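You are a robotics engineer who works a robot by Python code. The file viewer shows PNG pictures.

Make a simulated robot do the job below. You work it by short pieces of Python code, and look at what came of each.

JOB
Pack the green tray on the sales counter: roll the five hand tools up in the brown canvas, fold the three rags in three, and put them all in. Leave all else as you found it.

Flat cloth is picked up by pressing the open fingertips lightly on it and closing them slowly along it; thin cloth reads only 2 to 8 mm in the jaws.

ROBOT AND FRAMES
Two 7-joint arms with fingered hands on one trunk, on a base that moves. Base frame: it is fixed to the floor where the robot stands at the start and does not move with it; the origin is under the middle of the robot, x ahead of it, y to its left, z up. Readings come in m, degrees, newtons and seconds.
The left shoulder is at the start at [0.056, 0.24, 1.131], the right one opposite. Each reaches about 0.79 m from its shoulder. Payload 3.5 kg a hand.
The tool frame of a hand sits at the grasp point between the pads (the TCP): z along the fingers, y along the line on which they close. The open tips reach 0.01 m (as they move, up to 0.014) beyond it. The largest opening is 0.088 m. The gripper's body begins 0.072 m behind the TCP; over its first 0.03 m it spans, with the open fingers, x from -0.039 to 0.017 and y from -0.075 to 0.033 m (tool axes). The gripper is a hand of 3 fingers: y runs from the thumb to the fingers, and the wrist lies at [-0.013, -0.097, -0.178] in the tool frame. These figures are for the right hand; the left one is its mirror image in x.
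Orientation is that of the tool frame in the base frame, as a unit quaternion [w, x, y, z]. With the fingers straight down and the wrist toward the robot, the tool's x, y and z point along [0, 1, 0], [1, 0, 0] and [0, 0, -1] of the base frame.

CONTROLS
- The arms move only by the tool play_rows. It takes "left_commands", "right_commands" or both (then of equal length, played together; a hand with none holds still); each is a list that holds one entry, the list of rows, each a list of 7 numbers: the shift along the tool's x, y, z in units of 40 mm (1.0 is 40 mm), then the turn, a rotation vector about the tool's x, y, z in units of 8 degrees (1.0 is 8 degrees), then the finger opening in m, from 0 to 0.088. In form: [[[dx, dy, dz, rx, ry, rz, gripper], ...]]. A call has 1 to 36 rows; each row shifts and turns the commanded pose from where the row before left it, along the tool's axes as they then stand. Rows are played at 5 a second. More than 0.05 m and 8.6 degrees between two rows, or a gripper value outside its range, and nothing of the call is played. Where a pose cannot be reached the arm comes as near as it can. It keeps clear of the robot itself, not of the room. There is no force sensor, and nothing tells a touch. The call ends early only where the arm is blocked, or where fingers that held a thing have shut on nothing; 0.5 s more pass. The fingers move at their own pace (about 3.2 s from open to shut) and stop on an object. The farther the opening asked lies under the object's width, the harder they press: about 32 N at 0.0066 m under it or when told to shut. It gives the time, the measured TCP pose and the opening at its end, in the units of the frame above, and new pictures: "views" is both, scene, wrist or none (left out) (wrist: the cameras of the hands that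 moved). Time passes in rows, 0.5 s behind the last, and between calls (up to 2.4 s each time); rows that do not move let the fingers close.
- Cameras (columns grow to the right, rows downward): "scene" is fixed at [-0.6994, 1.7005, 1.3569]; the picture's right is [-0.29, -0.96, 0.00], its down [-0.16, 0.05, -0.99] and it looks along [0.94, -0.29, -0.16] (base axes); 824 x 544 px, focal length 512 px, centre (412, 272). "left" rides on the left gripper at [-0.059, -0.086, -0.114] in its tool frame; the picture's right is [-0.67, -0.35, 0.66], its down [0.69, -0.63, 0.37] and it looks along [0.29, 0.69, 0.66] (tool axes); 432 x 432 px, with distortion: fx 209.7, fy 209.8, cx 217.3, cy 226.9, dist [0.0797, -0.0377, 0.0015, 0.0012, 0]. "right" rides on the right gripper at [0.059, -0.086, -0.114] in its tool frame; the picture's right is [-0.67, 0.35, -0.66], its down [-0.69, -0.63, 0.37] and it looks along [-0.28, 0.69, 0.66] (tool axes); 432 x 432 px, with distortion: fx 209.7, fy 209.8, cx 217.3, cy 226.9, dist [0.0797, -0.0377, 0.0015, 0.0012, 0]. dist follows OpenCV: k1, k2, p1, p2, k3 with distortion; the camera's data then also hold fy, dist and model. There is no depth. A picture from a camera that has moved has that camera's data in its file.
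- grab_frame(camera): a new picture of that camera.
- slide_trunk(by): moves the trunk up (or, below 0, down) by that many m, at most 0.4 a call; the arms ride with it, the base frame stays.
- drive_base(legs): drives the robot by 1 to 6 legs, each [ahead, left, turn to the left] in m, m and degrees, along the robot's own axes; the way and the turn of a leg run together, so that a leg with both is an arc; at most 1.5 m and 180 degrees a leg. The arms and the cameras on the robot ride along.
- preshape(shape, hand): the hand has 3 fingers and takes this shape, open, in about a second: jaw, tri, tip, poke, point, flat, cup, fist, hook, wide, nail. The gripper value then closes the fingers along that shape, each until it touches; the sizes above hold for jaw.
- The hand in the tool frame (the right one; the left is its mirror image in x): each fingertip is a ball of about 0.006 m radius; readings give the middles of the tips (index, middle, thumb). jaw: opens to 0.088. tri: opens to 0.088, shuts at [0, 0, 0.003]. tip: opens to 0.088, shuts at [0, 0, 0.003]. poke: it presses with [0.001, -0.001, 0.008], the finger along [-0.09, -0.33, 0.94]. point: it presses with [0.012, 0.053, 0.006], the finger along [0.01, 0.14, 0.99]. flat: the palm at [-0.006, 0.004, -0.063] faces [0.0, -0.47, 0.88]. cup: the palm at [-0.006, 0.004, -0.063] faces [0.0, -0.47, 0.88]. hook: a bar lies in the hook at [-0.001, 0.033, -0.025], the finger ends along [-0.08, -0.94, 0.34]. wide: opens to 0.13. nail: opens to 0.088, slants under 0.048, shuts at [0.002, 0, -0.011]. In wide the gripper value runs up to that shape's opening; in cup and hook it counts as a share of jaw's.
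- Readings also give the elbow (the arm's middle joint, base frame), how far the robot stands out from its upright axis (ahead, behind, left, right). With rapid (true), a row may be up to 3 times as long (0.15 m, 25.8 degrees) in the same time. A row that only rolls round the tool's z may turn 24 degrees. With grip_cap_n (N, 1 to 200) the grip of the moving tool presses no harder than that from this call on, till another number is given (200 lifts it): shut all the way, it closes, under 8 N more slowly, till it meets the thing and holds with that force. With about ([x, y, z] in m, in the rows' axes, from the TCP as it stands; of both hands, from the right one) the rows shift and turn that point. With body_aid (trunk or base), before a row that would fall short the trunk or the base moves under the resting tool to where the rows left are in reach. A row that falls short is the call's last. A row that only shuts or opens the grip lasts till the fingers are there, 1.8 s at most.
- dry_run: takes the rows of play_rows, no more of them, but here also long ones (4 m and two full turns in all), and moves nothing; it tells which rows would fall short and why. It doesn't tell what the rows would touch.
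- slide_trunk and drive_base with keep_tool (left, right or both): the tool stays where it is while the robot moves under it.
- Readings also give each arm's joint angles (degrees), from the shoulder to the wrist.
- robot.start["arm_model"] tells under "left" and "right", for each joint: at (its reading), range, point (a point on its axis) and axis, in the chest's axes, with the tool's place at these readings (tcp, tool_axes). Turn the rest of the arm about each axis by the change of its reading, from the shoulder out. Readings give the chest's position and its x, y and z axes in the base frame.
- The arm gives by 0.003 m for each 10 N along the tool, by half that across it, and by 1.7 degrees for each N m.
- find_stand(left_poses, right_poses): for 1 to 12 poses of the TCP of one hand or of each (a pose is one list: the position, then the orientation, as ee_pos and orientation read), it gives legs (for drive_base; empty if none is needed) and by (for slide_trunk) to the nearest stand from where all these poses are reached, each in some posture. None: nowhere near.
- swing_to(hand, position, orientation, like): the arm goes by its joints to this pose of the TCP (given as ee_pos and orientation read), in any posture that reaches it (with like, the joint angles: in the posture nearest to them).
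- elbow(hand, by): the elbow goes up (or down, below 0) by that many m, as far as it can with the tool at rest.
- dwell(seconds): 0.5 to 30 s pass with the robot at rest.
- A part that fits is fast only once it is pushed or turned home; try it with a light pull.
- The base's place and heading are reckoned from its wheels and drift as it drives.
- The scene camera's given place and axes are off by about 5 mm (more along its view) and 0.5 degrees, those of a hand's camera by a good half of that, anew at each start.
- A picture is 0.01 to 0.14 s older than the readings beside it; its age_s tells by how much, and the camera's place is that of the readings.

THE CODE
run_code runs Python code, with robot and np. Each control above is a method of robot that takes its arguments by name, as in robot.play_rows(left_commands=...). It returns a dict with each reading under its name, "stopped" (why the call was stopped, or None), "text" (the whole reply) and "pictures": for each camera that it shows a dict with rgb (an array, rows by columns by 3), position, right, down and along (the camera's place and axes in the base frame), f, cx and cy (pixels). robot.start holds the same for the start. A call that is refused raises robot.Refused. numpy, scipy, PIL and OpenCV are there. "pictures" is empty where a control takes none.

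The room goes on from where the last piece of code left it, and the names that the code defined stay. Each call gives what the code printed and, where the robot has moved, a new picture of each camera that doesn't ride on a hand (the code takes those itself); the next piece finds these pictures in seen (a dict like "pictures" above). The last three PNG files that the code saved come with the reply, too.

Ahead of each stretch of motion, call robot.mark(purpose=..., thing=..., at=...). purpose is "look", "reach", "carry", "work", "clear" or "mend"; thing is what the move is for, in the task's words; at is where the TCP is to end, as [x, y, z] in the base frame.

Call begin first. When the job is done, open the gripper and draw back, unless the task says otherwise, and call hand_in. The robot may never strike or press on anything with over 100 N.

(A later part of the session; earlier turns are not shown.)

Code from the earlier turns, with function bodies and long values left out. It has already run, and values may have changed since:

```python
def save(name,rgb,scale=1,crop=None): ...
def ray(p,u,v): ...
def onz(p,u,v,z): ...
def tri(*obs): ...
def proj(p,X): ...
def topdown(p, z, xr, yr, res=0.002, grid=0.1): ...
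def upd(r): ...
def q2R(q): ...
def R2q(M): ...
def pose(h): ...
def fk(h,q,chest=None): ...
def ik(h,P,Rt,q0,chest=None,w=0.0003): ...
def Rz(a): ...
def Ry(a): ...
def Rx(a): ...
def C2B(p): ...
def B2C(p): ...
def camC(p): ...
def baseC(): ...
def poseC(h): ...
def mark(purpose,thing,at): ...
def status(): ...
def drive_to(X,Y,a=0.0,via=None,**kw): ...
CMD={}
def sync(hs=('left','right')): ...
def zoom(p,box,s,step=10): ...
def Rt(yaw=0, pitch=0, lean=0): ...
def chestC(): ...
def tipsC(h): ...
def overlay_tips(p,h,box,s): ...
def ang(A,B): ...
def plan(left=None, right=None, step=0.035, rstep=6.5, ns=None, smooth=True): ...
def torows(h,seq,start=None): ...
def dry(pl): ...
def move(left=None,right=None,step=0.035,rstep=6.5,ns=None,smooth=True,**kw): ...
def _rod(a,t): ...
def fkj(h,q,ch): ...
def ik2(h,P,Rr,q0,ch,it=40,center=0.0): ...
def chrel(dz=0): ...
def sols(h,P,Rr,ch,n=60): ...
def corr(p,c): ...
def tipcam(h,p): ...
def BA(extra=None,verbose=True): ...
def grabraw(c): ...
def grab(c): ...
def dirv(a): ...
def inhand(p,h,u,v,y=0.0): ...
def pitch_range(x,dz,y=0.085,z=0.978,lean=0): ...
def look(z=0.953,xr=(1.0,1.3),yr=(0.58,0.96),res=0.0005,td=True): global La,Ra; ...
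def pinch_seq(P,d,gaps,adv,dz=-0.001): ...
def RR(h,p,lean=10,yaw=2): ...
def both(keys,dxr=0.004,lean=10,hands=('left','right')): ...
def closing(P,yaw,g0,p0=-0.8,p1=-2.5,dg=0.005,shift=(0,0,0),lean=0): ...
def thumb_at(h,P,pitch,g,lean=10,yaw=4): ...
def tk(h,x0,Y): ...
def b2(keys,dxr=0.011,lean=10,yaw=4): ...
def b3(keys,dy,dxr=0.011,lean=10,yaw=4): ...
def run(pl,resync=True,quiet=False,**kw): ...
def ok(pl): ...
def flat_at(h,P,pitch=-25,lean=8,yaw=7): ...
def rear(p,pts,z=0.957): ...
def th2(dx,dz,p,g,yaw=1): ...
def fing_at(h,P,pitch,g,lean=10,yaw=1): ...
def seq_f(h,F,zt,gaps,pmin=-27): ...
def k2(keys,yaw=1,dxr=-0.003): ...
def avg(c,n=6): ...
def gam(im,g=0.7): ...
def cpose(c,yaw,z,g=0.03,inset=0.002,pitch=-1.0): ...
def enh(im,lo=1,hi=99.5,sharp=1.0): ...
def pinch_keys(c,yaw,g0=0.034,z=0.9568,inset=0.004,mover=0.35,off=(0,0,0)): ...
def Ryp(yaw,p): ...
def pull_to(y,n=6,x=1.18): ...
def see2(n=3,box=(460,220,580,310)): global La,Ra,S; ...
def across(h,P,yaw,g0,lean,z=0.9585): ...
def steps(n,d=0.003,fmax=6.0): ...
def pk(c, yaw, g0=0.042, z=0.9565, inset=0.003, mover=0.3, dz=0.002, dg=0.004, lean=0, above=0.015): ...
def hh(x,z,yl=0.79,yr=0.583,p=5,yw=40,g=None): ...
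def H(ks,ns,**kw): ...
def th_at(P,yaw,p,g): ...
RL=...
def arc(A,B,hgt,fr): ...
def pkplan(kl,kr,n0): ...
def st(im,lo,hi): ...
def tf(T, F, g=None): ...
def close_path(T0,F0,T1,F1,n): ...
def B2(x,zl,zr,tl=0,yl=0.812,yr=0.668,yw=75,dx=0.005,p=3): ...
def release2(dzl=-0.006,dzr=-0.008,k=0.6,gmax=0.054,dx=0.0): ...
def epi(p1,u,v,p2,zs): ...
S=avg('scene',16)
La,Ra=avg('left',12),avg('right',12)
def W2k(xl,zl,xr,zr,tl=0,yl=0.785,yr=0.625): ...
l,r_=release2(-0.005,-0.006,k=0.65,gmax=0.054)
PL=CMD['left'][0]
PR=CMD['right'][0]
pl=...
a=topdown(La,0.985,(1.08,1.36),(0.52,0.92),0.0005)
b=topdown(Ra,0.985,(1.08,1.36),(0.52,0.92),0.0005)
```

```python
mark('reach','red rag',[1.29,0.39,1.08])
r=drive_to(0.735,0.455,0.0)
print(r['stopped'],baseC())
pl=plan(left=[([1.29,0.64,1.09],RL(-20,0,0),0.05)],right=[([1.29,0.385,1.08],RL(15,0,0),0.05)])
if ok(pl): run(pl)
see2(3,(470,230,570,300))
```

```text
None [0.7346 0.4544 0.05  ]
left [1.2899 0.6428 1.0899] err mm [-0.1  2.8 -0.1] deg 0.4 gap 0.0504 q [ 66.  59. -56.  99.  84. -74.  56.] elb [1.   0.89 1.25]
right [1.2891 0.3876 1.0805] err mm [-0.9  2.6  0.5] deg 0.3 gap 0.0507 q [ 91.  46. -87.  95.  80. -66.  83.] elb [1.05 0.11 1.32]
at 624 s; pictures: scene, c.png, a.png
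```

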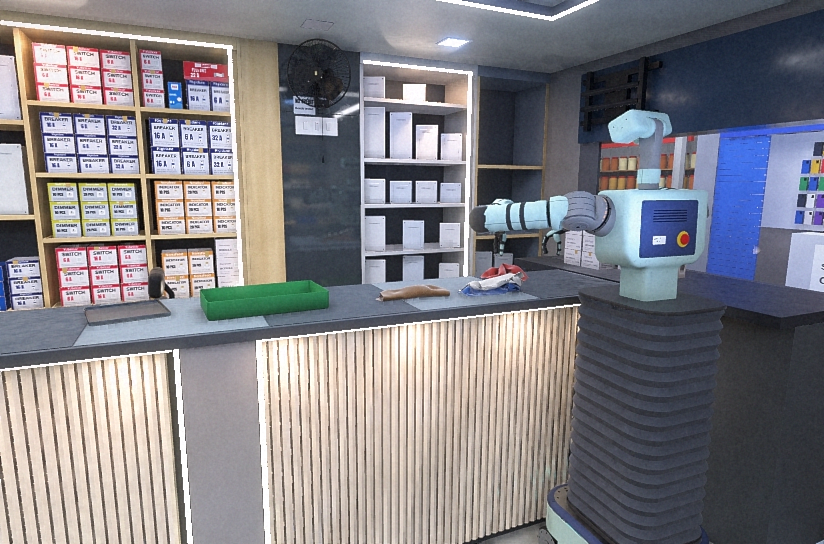

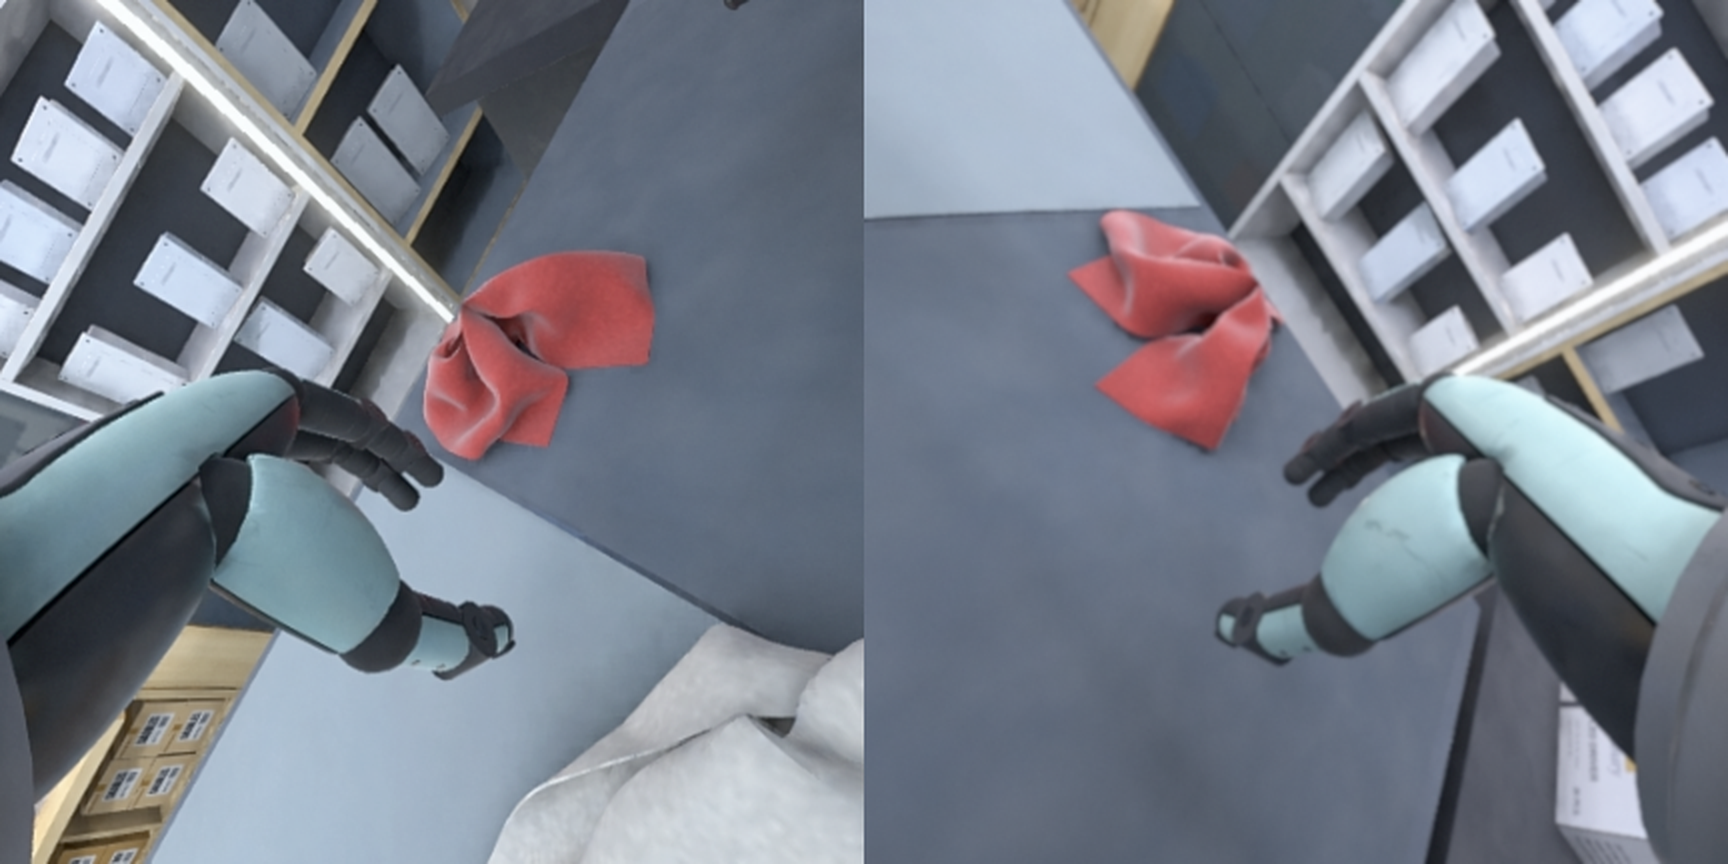

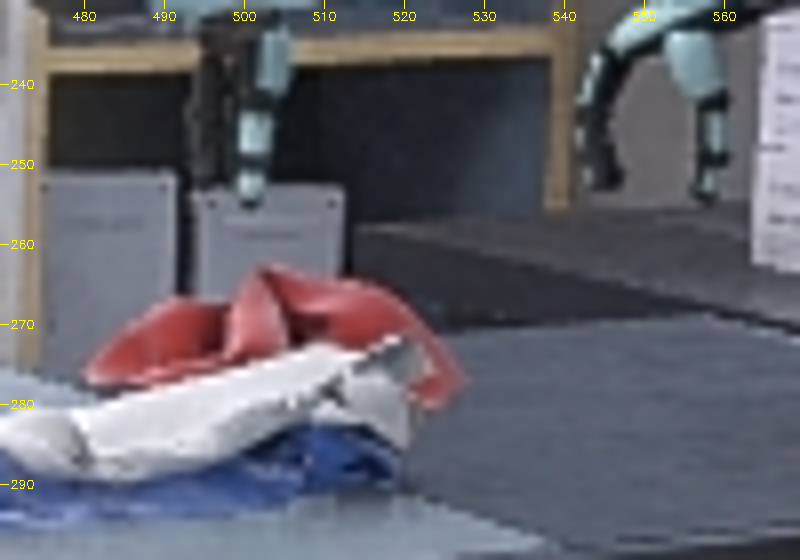

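```python
sync()
La=avg('left',6);Ra=avg('right',6)
save('a.png',np.hstack([zoom(La,(205,115,335,240),7),zoom(Ra,(90,100,220,225),7)]))
print('c1',tri((La,646/2,365/2),(Ra,(1095-864)/2,385/2)))
print('c2',tri((La,549/2,446/2),(Ra,(1068-864)/2,273/2)))
print('c3',tri((La,644/2,257/2),(Ra,(1214-864)/2,450/2)))
print('apex',tri((La,464/2,305/2),(Ra,(1258-864)/2,287/2)))
a=topdown(La,0.955,(1.28,1.62),(0.36,0.68),0.0004);b=topdown(Ra,0.955,(1.28,1.62),(0.36,0.68),0.0004)
save('b.png',np.hstack([np.array(a),np.array(b)]))
```

```text
c1 (array([1.3466, 0.5025, 0.9481]), [0.0017659733304944496, 0.0017659733304947233])
c2 (array([1.3778, 0.5769, 0.9492]), [0.002374987910525477, 0.0023749879105254878])
c3 (array([1.3889, 0.4286, 0.9557]), [0.0017855414088158367, 0.001785541408815564])
apex (array([1.4713, 0.5123, 1.0091]), [0.00020776523433946933, 0.00020776523433934152])
at 624 s; pictures: a.png, b.png
```

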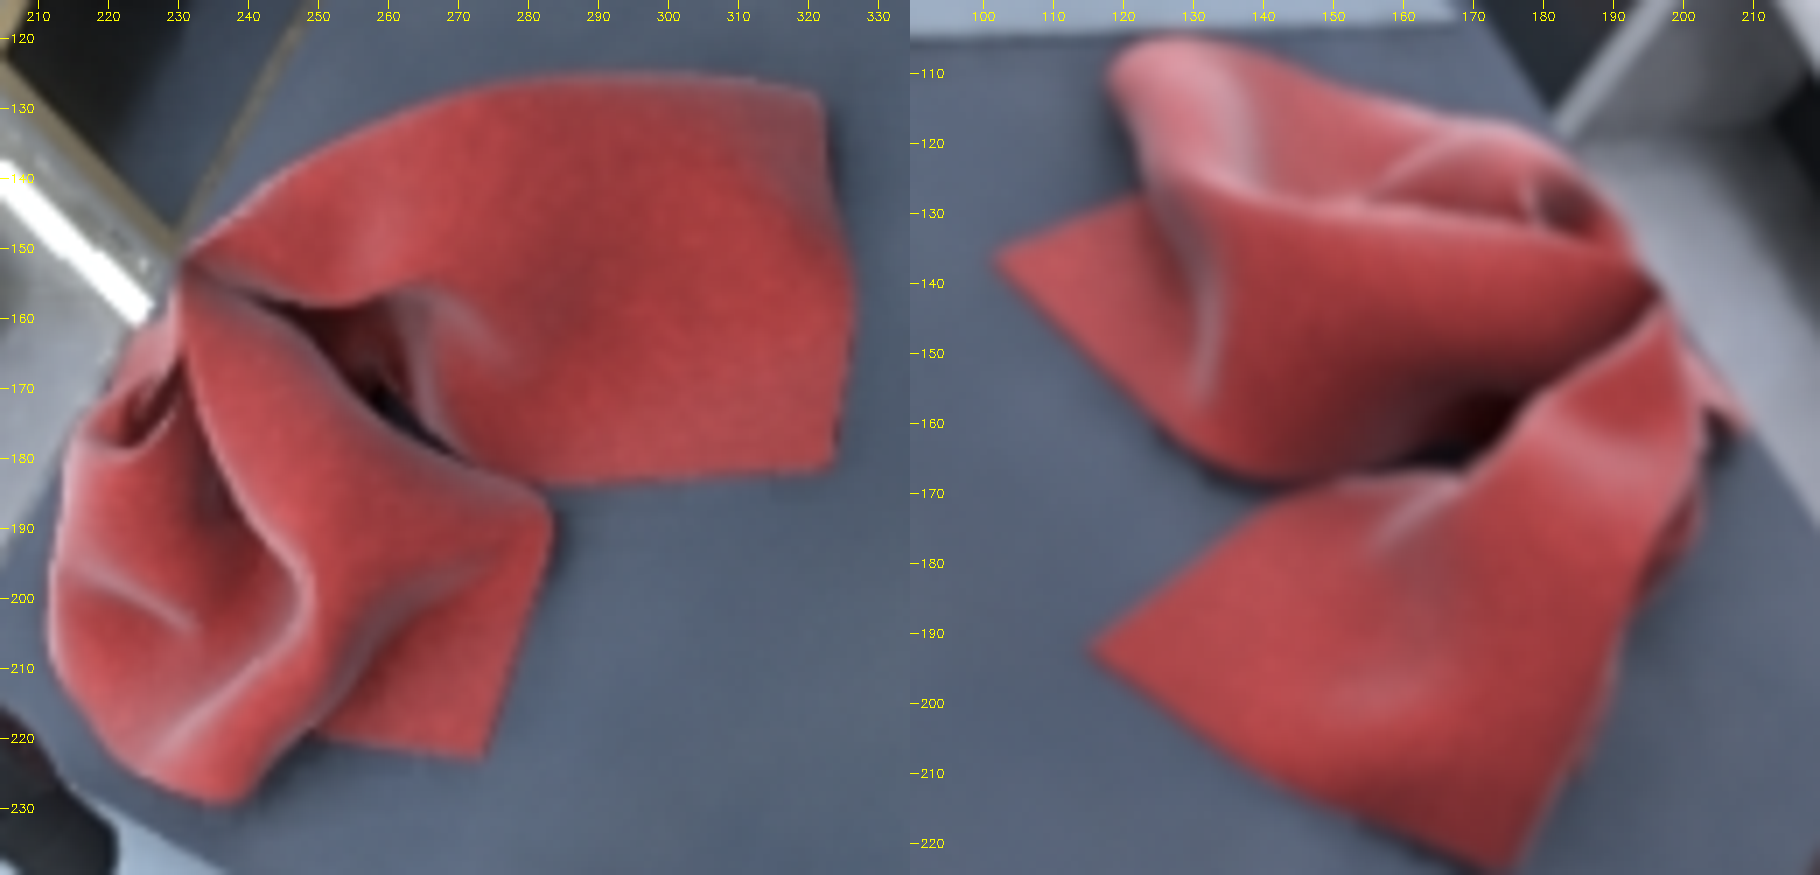

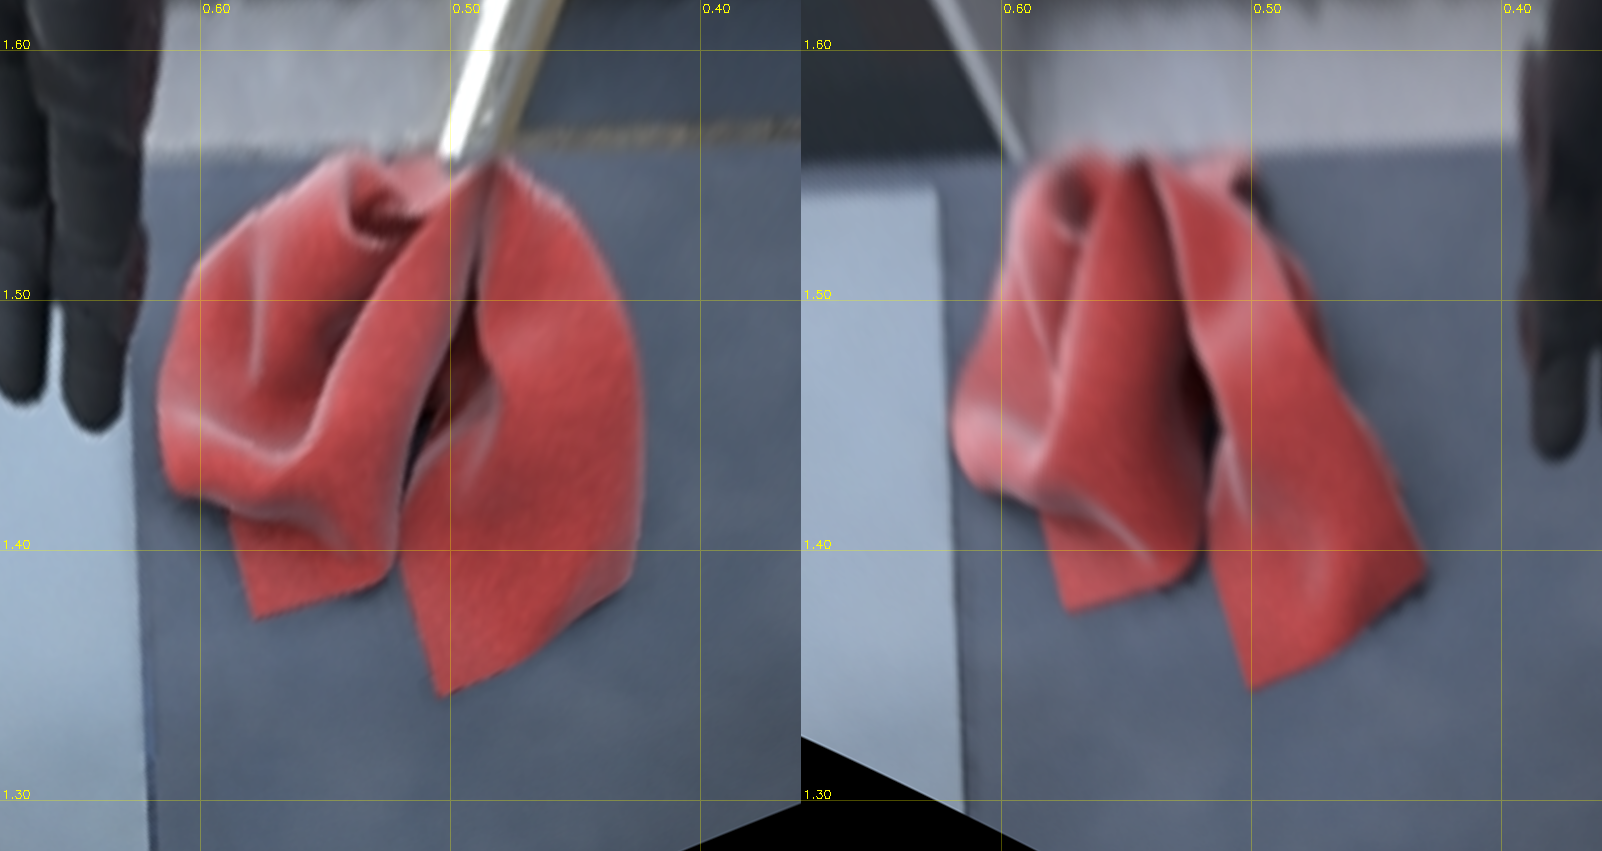

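```python
print([ (j['range']) for j in robot.start['arm_model']['right']['joints']] if 'joints' in robot.start['arm_model']['right'] else robot.start['arm_model']['right'].keys())
c1=np.array([1.344,0.502]);c2=np.array([1.374,0.577])
for h,c,yaws in(('right',c1,(-27,-10,0,12)),('left',c2,(-30,-50,-70))):
    for yw in yaws:
        k=pk(c,yw,0.042)
        pl=plan(**{h:k},ns=[10,3]+[1]*(len(k)-3)+[2],smooth=False)
        print(h,yw,ok(pl))
```

```text
dict_keys(['at', 'range', 'point', 'axis', 'slides', 'tcp', 'tool_axes'])
DRY 22 rows: right hand would fall short: row 10, 13 (row 10: the arm is stretched; short by 0.007 m and 2.0 degrees; the last pose is in reach with the trunk moved by -0.15 m; with body_aid the robot looks for a place from which the rows are in reach)
right -27 False
right -10 True
right 0 True
right 12 True
left -30 True
left -50 True
DRY 22 rows: left hand would fall short: row 10, 12 (row 10: the arm is stretched; short by 0.01 m and 3.0 degrees; the last pose is in reach with the trunk moved by -0.15 m; with body_aid the robot looks for a place from which the rows are in reach)
left -70 False
at 624 s; pictures: scene
```

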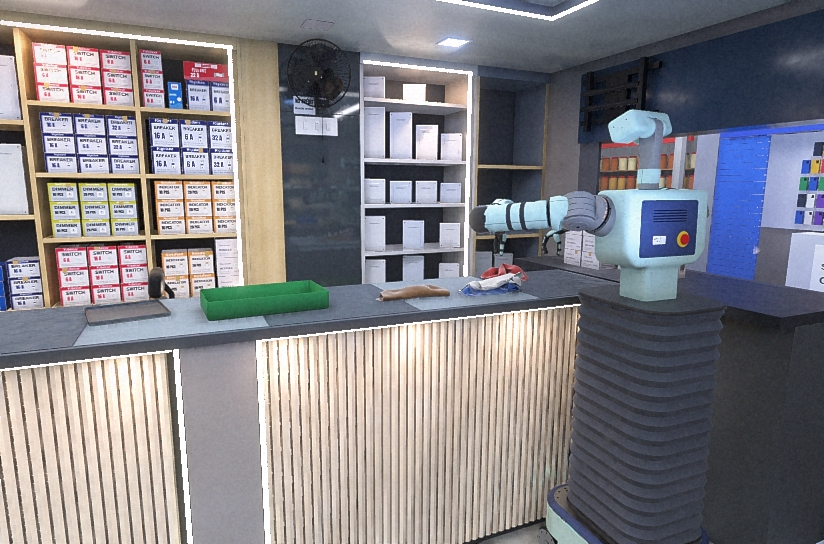

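```python
c1=np.array([1.344,0.5015])
kr=pk(c1,-12,0.046,above=0.018)
mark('reach','red rag: first corner',list(kr[1][0]))
pl=plan(left=[([1.31,0.68,1.07],RL(-40,0,0),0.046)],right=[kr[0]],ns=[6])
if ok(pl): run(pl)
see2(5,None)
print(tipsC('right'))
save('a.png',np.hstack([zoom(La,(180,90,330,240),6),zoom(Ra,(120,190,270,340),6)]))
```

```text
left [1.3096 0.6807 1.0698] err mm [-0.4  0.7 -0.2] deg 0.2 gap 0.0447 q [ 61.  58. -51.  85. 101. -68.  13.] elb [0.99 0.89 1.23]
right [1.3762 0.4955 0.9745] err mm [0.9 0.7 0. ] deg 0.3 gap 0.0447 q [ 86.  -1. -88.  27.  75. -67.  92.] elb [1.05 0.33 1.23]
[[1.4049 0.4942 0.9728]
 [1.4027 0.4803 0.9736]
 [1.348  0.5025 0.9712]]
at 627 s; pictures: scene, c.png, a.png
```

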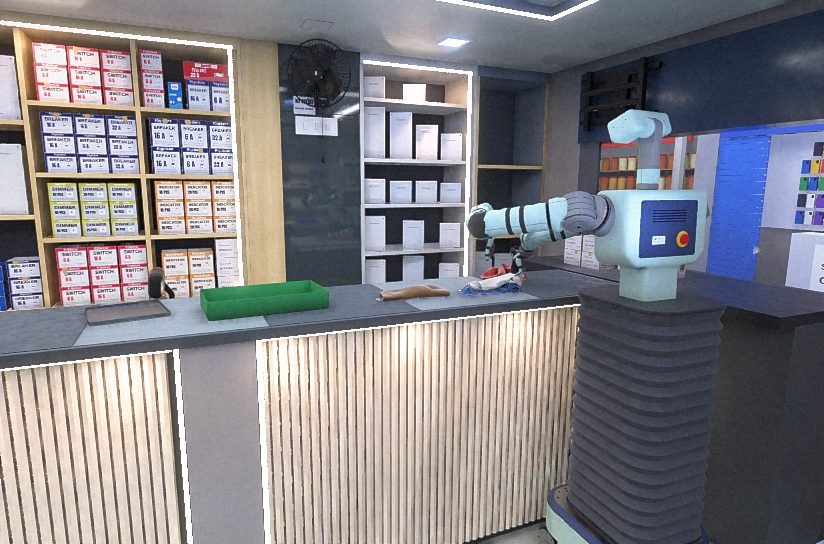

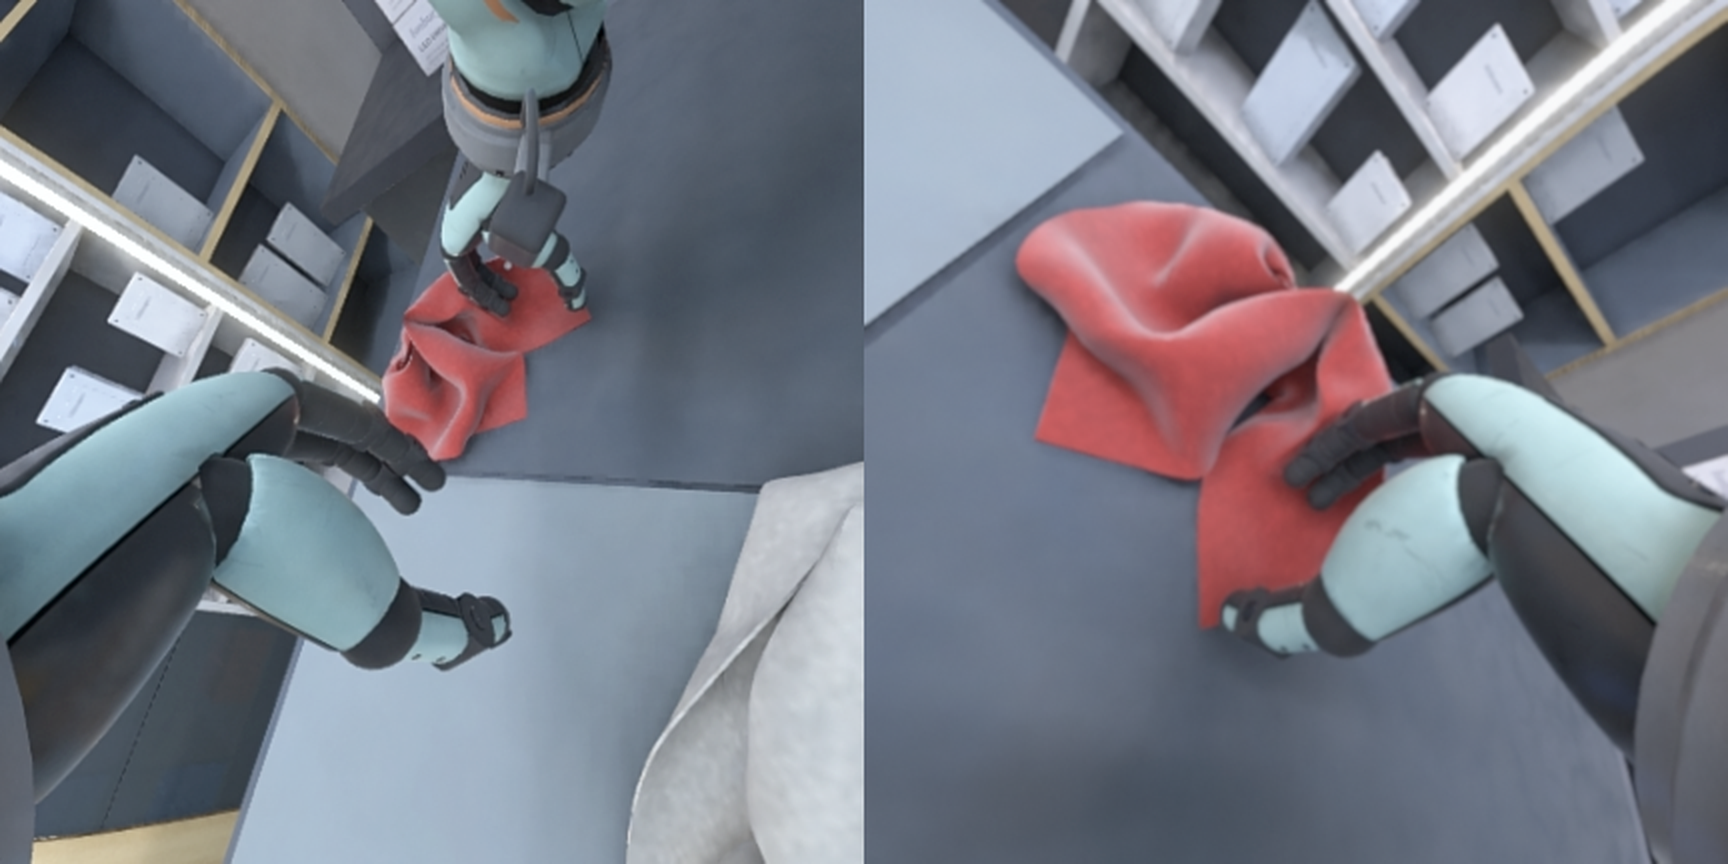

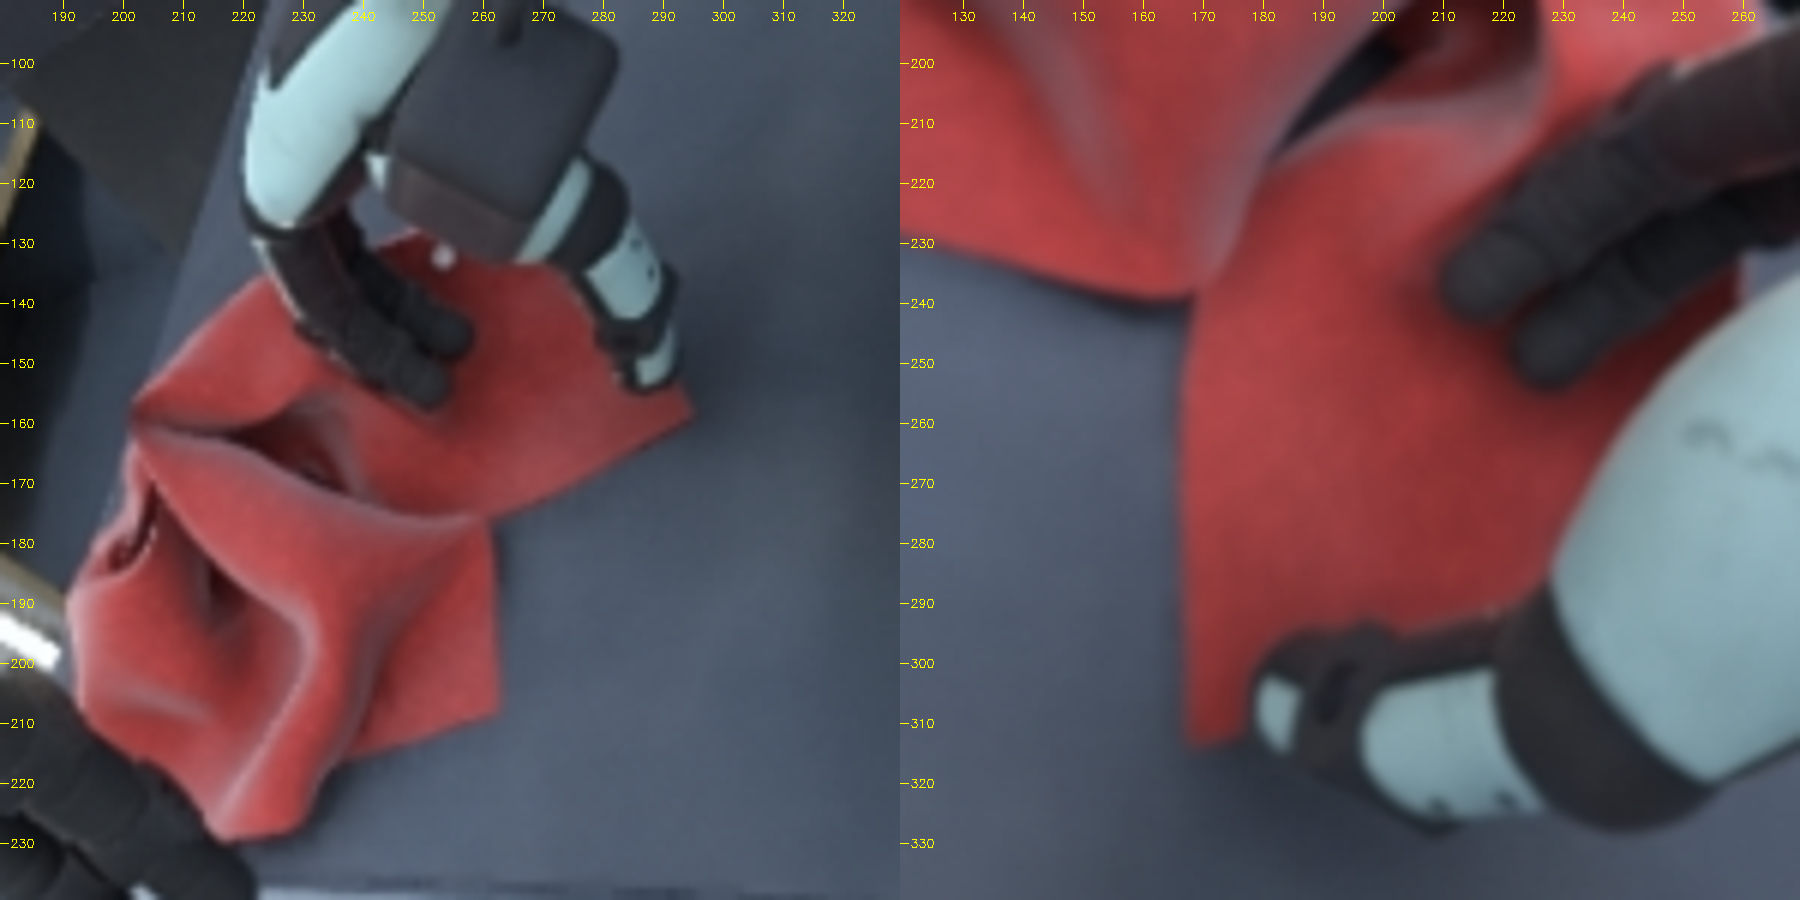

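```python
print(onz(Ra,167,313.5,0.952),onz(La,295,158.5,0.952),tri((Ra,167,313.5),(La,295,158.5)))
print('hem',onz(Ra,166,260,0.952))
T=tipsC('right')[2];print(T,proj(Ra,T),proj(La,T))
print('c2',onz(Ra,(1036-864)/2,438/2,0.952),onz(La,262.5,208,0.952))
```

```text
[1.3465 0.5032 0.952 ] [1.3454 0.5036 0.952 ] (array([1.3472, 0.5016, 0.9494]), [0.00026785191879841137, 0.0002678519187985386])
hem [1.3797 0.5175 0.952 ]
[1.348  0.5025 0.9712] [[185.6422 306.7643]] [[287.2885 149.8042]]
c2 [1.3773 0.5742 0.952 ] [1.3762 0.5773 0.952 ]
at 627 s; pictures: none, as the robot has not moved
```

```python
c1=np.array([1.3460,0.5022])
kr=pk(c1,-12,0.046)[1:]
mark('reach','red rag: first corner',list(kr[0][0]))
pl=plan(right=kr,ns=[3]+[1]*(len(kr)-2)+[2],smooth=False)
if ok(pl): run(pl,grip_cap_n=18)
see2(4,None)
print(tipsC('right'))
save('a.png',np.hstack([zoom(La,(180,90,330,240),6),zoom(Ra,(120,190,270,340),6)]))
```

```text
DRY 13 rows: right hand would fall short: row 5 (row 5: the arm is stretched; short by 0.003 m and 0.0 degrees; the last pose is in reach with the trunk moved by -0.15 m; with body_aid the robot looks for a place from which the rows are in reach)
[[1.4049 0.4942 0.9728]
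 [1.4027 0.4803 0.9736]
 [1.348  0.5025 0.9712]]
at 627 s; pictures: scene, c.png, a.png
```

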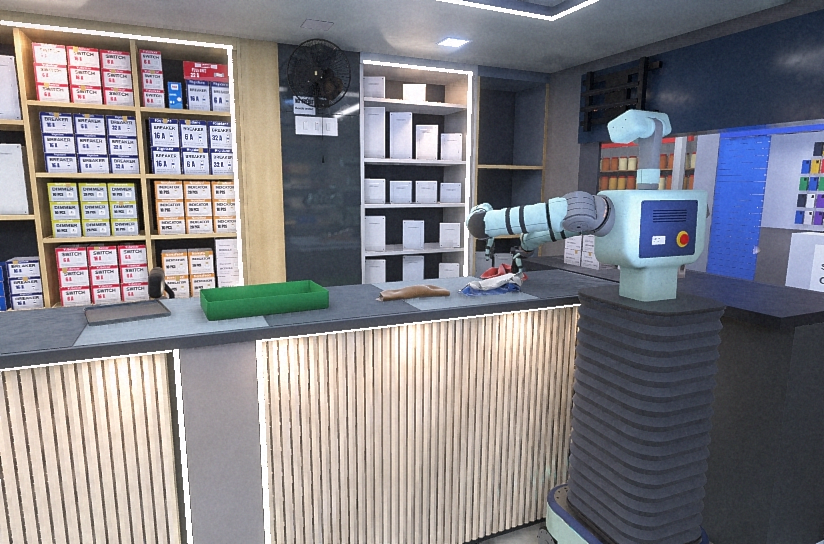

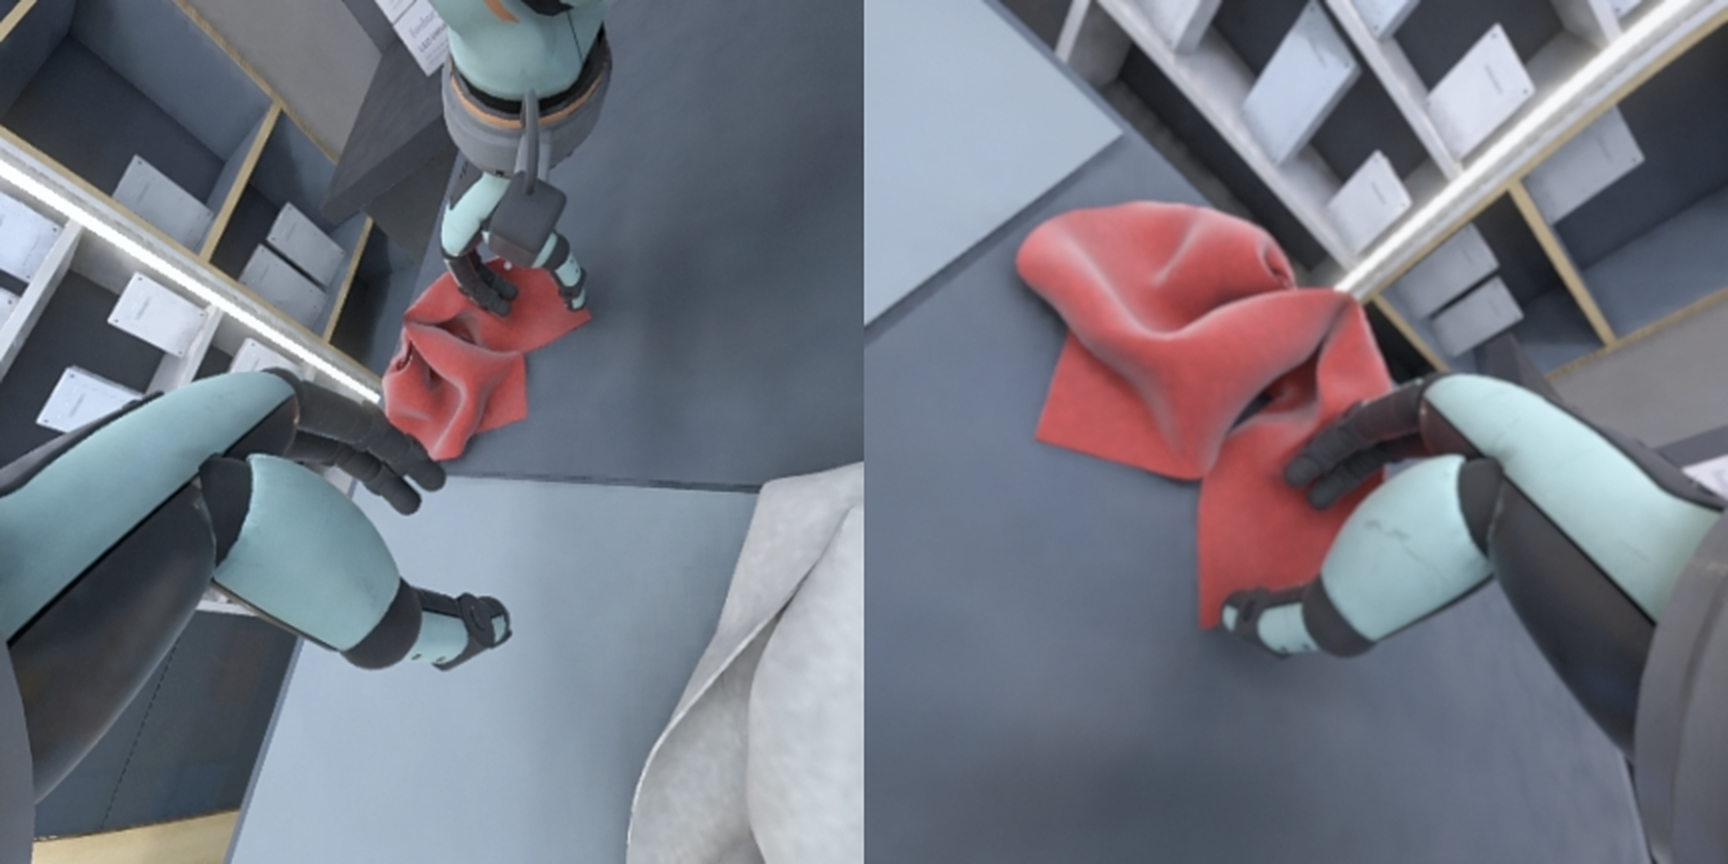

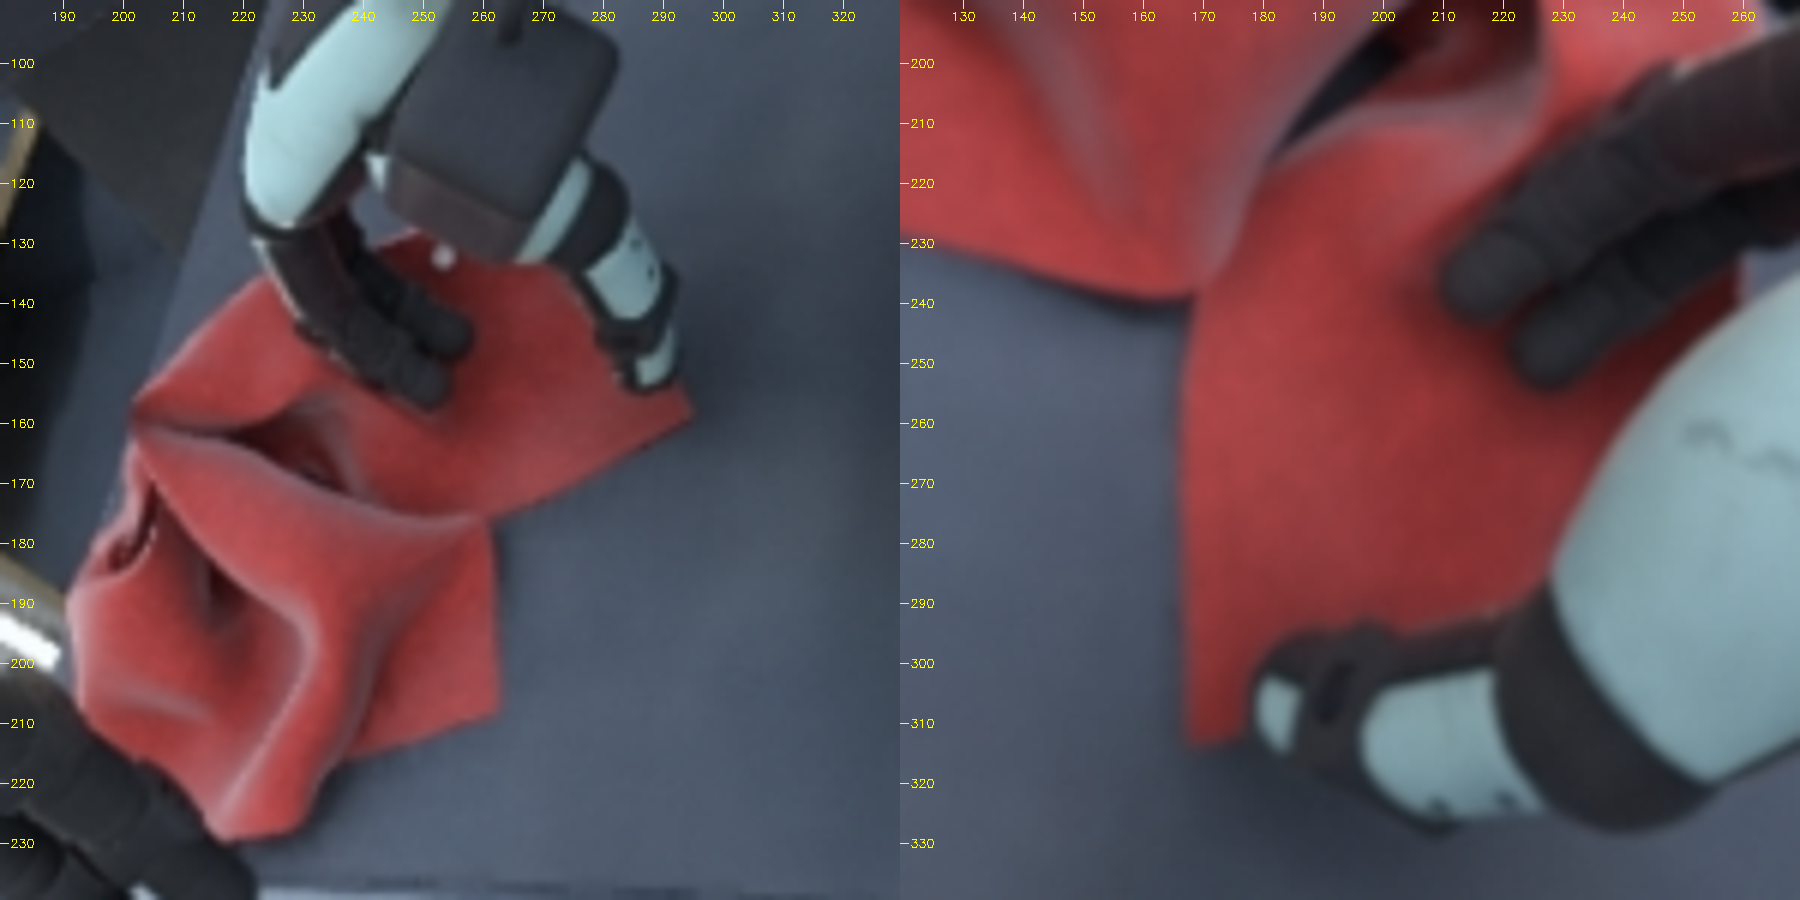

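```python
r=upd(robot.slide_trunk(by=-0.06,keep_tool='both'));print(r['stopped']);sync();status()
CMD['right'][2]=0.046;CMD['left'][2]=0.046
kr=pk(c1,-12,0.046)[1:]
pl=plan(right=kr,ns=[3]+[1]*(len(kr)-2)+[2],smooth=False)
if ok(pl): run(pl,grip_cap_n=18)
see2(4,None)
print(tipsC('right'))
save('a.png',np.hstack([zoom(La,(180,90,330,240),6),zoom(Ra,(120,190,270,340),6)]))
```

```text
None
t 628.4 stopped None baseC [0.7345 0.4548 0.05  ] chest [0.7324 0.4566 1.2111] trunk [-0.287, 0.168] out [0.69, 0.24, 0.52, 0.3]
  left [1.3093 0.6811 1.0707] y [ 0.76 -0.65 -0.  ] z [-0. -0. -1.] gap 0.0447 [68.9, 63.7, -49.5, 89.6, 107.6, -74.2, 18.9] elb [1.001 0.905 1.204]
  right [1.3751 0.4949 0.9761] y [ 0.98 -0.21  0.05] z [ 0.05 -0.01 -1.  ] gap 0.0447 [94.2, 10.7, -87.3, 48.7, 79.8, -78.7, 103.0] elb [1.084 0.288 1.209]
right [1.3871 0.494  0.958 ] err mm [0.4 0.5 1.5] deg 0.3 gap 0.012 q [ 92.   8. -89.  44.  75. -74. 102.] elb [1.08 0.3  1.19]
[[1.3971 0.496  0.9579]
 [1.3941 0.484  0.9579]
 [1.3844 0.4952 0.9588]]
at 631 s; pictures: scene, c.png, a.png
```

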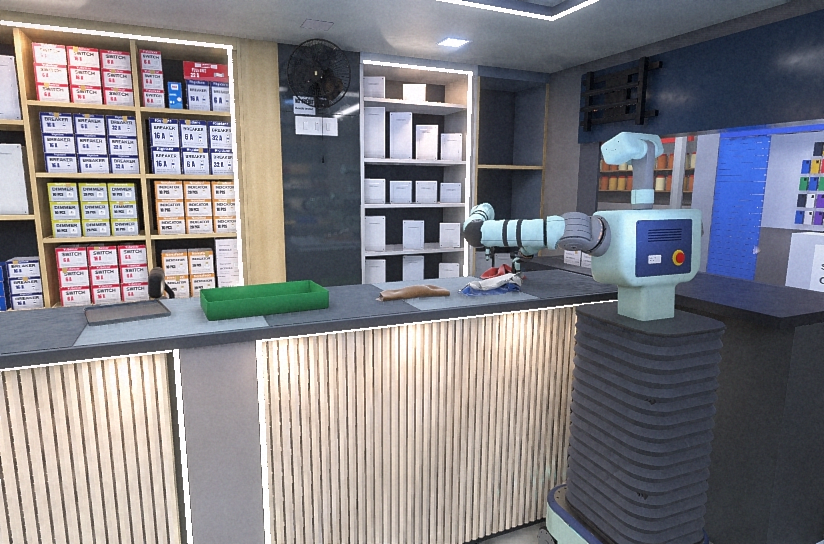

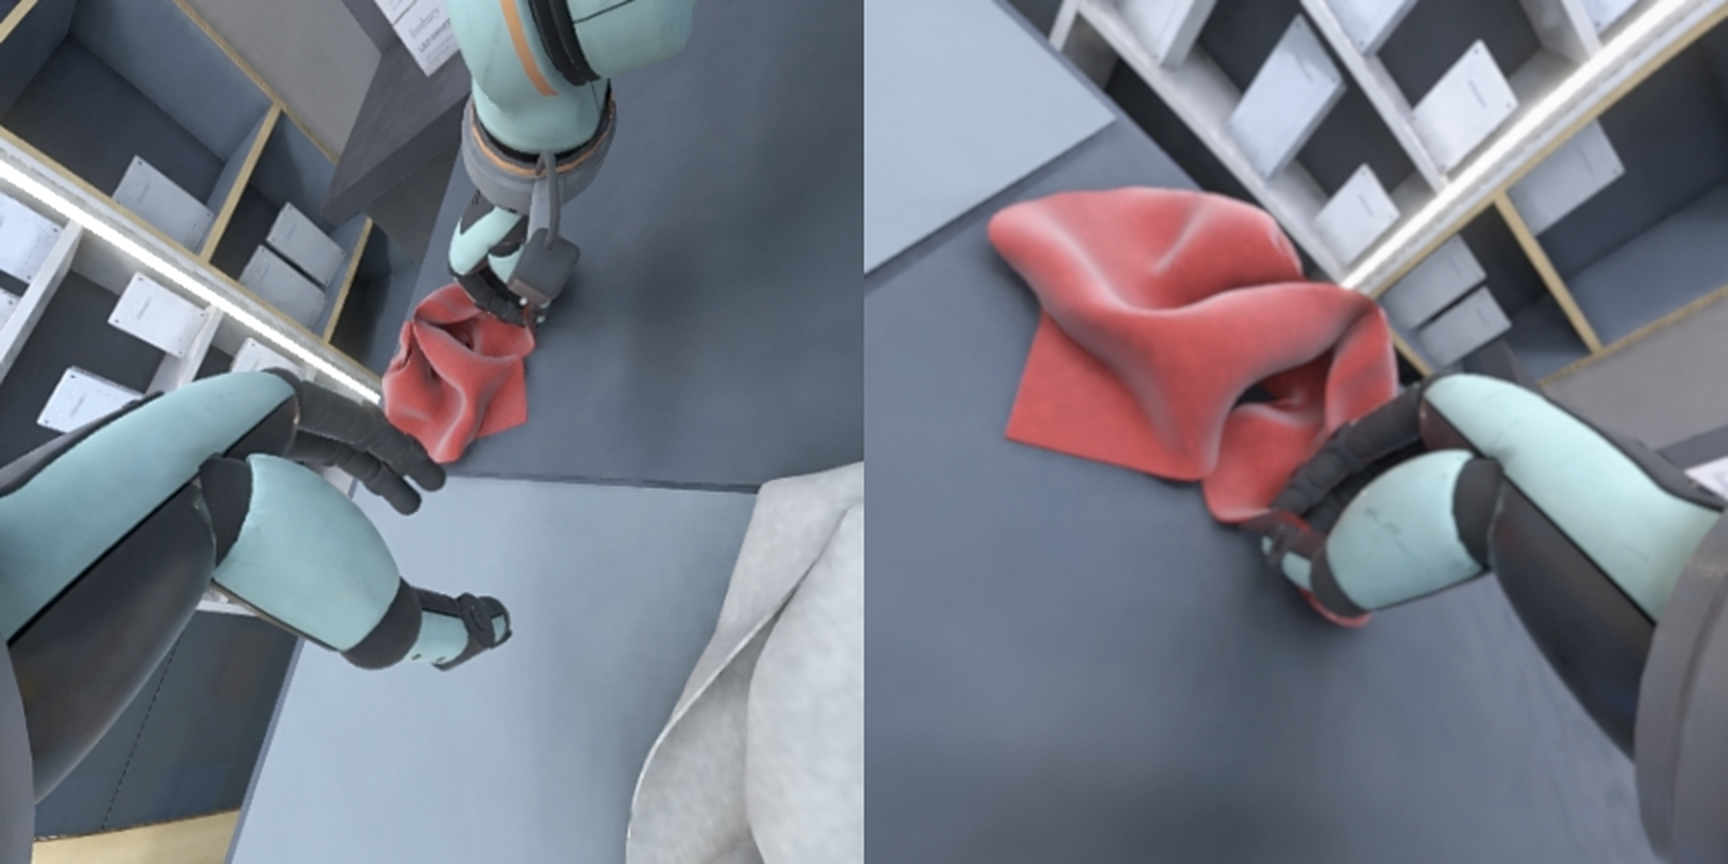

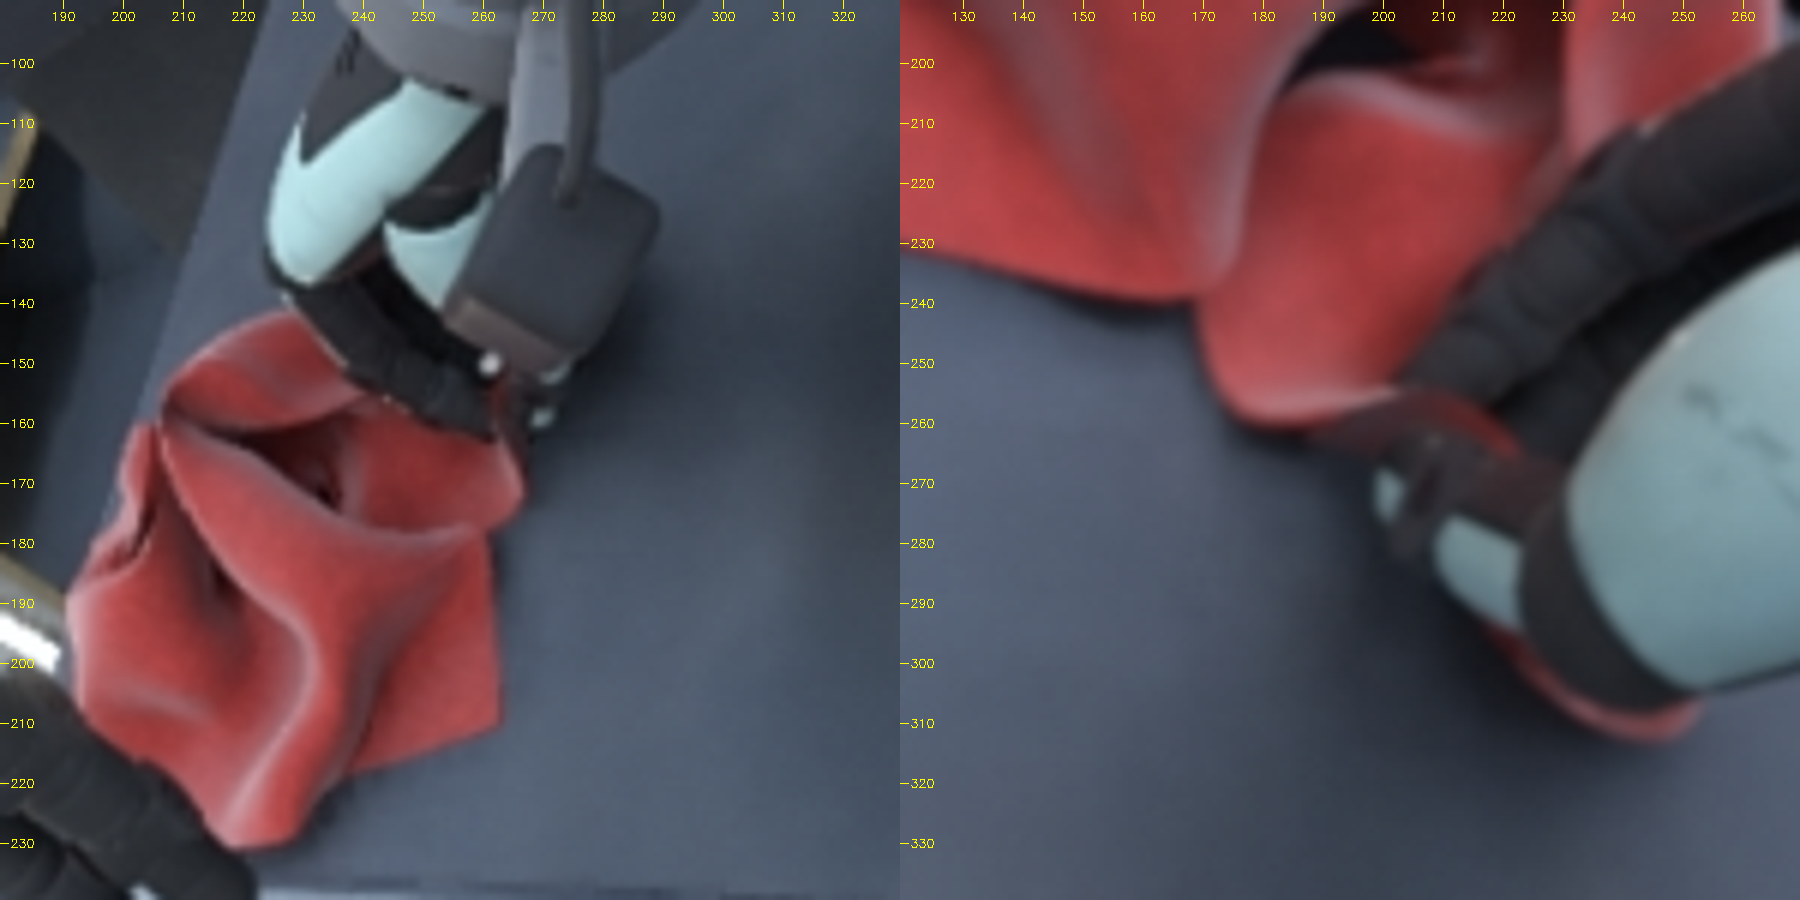

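```python
mark('work','red rag: open the hem',[1.335,0.40,0.985])
pl=plan(right=[([1.378,0.48,0.975],Ryp(-5,-4),None),([1.335,0.405,0.985],Ryp(30,-3),None)],ns=[2,6])
if ok(pl): run(pl)
see2(4,None)
a=topdown(La,0.955,(1.25,1.60),(0.32,0.68),0.00045);b=topdown(Ra,0.955,(1.25,1.60),(0.32,0.68),0.00045)
save('b.png',np.hstack([np.array(a),np.array(b)]))
```

```text
right [1.3363 0.4041 0.9829] err mm [ 1.3 -0.9 -2.1] deg 0.4 gap 0.0063 q [ 87.  43. -85.  84.  79. -50.  56.] elb [1.07 0.12 1.22]
at 634 s; pictures: scene, c.png, b.png
```

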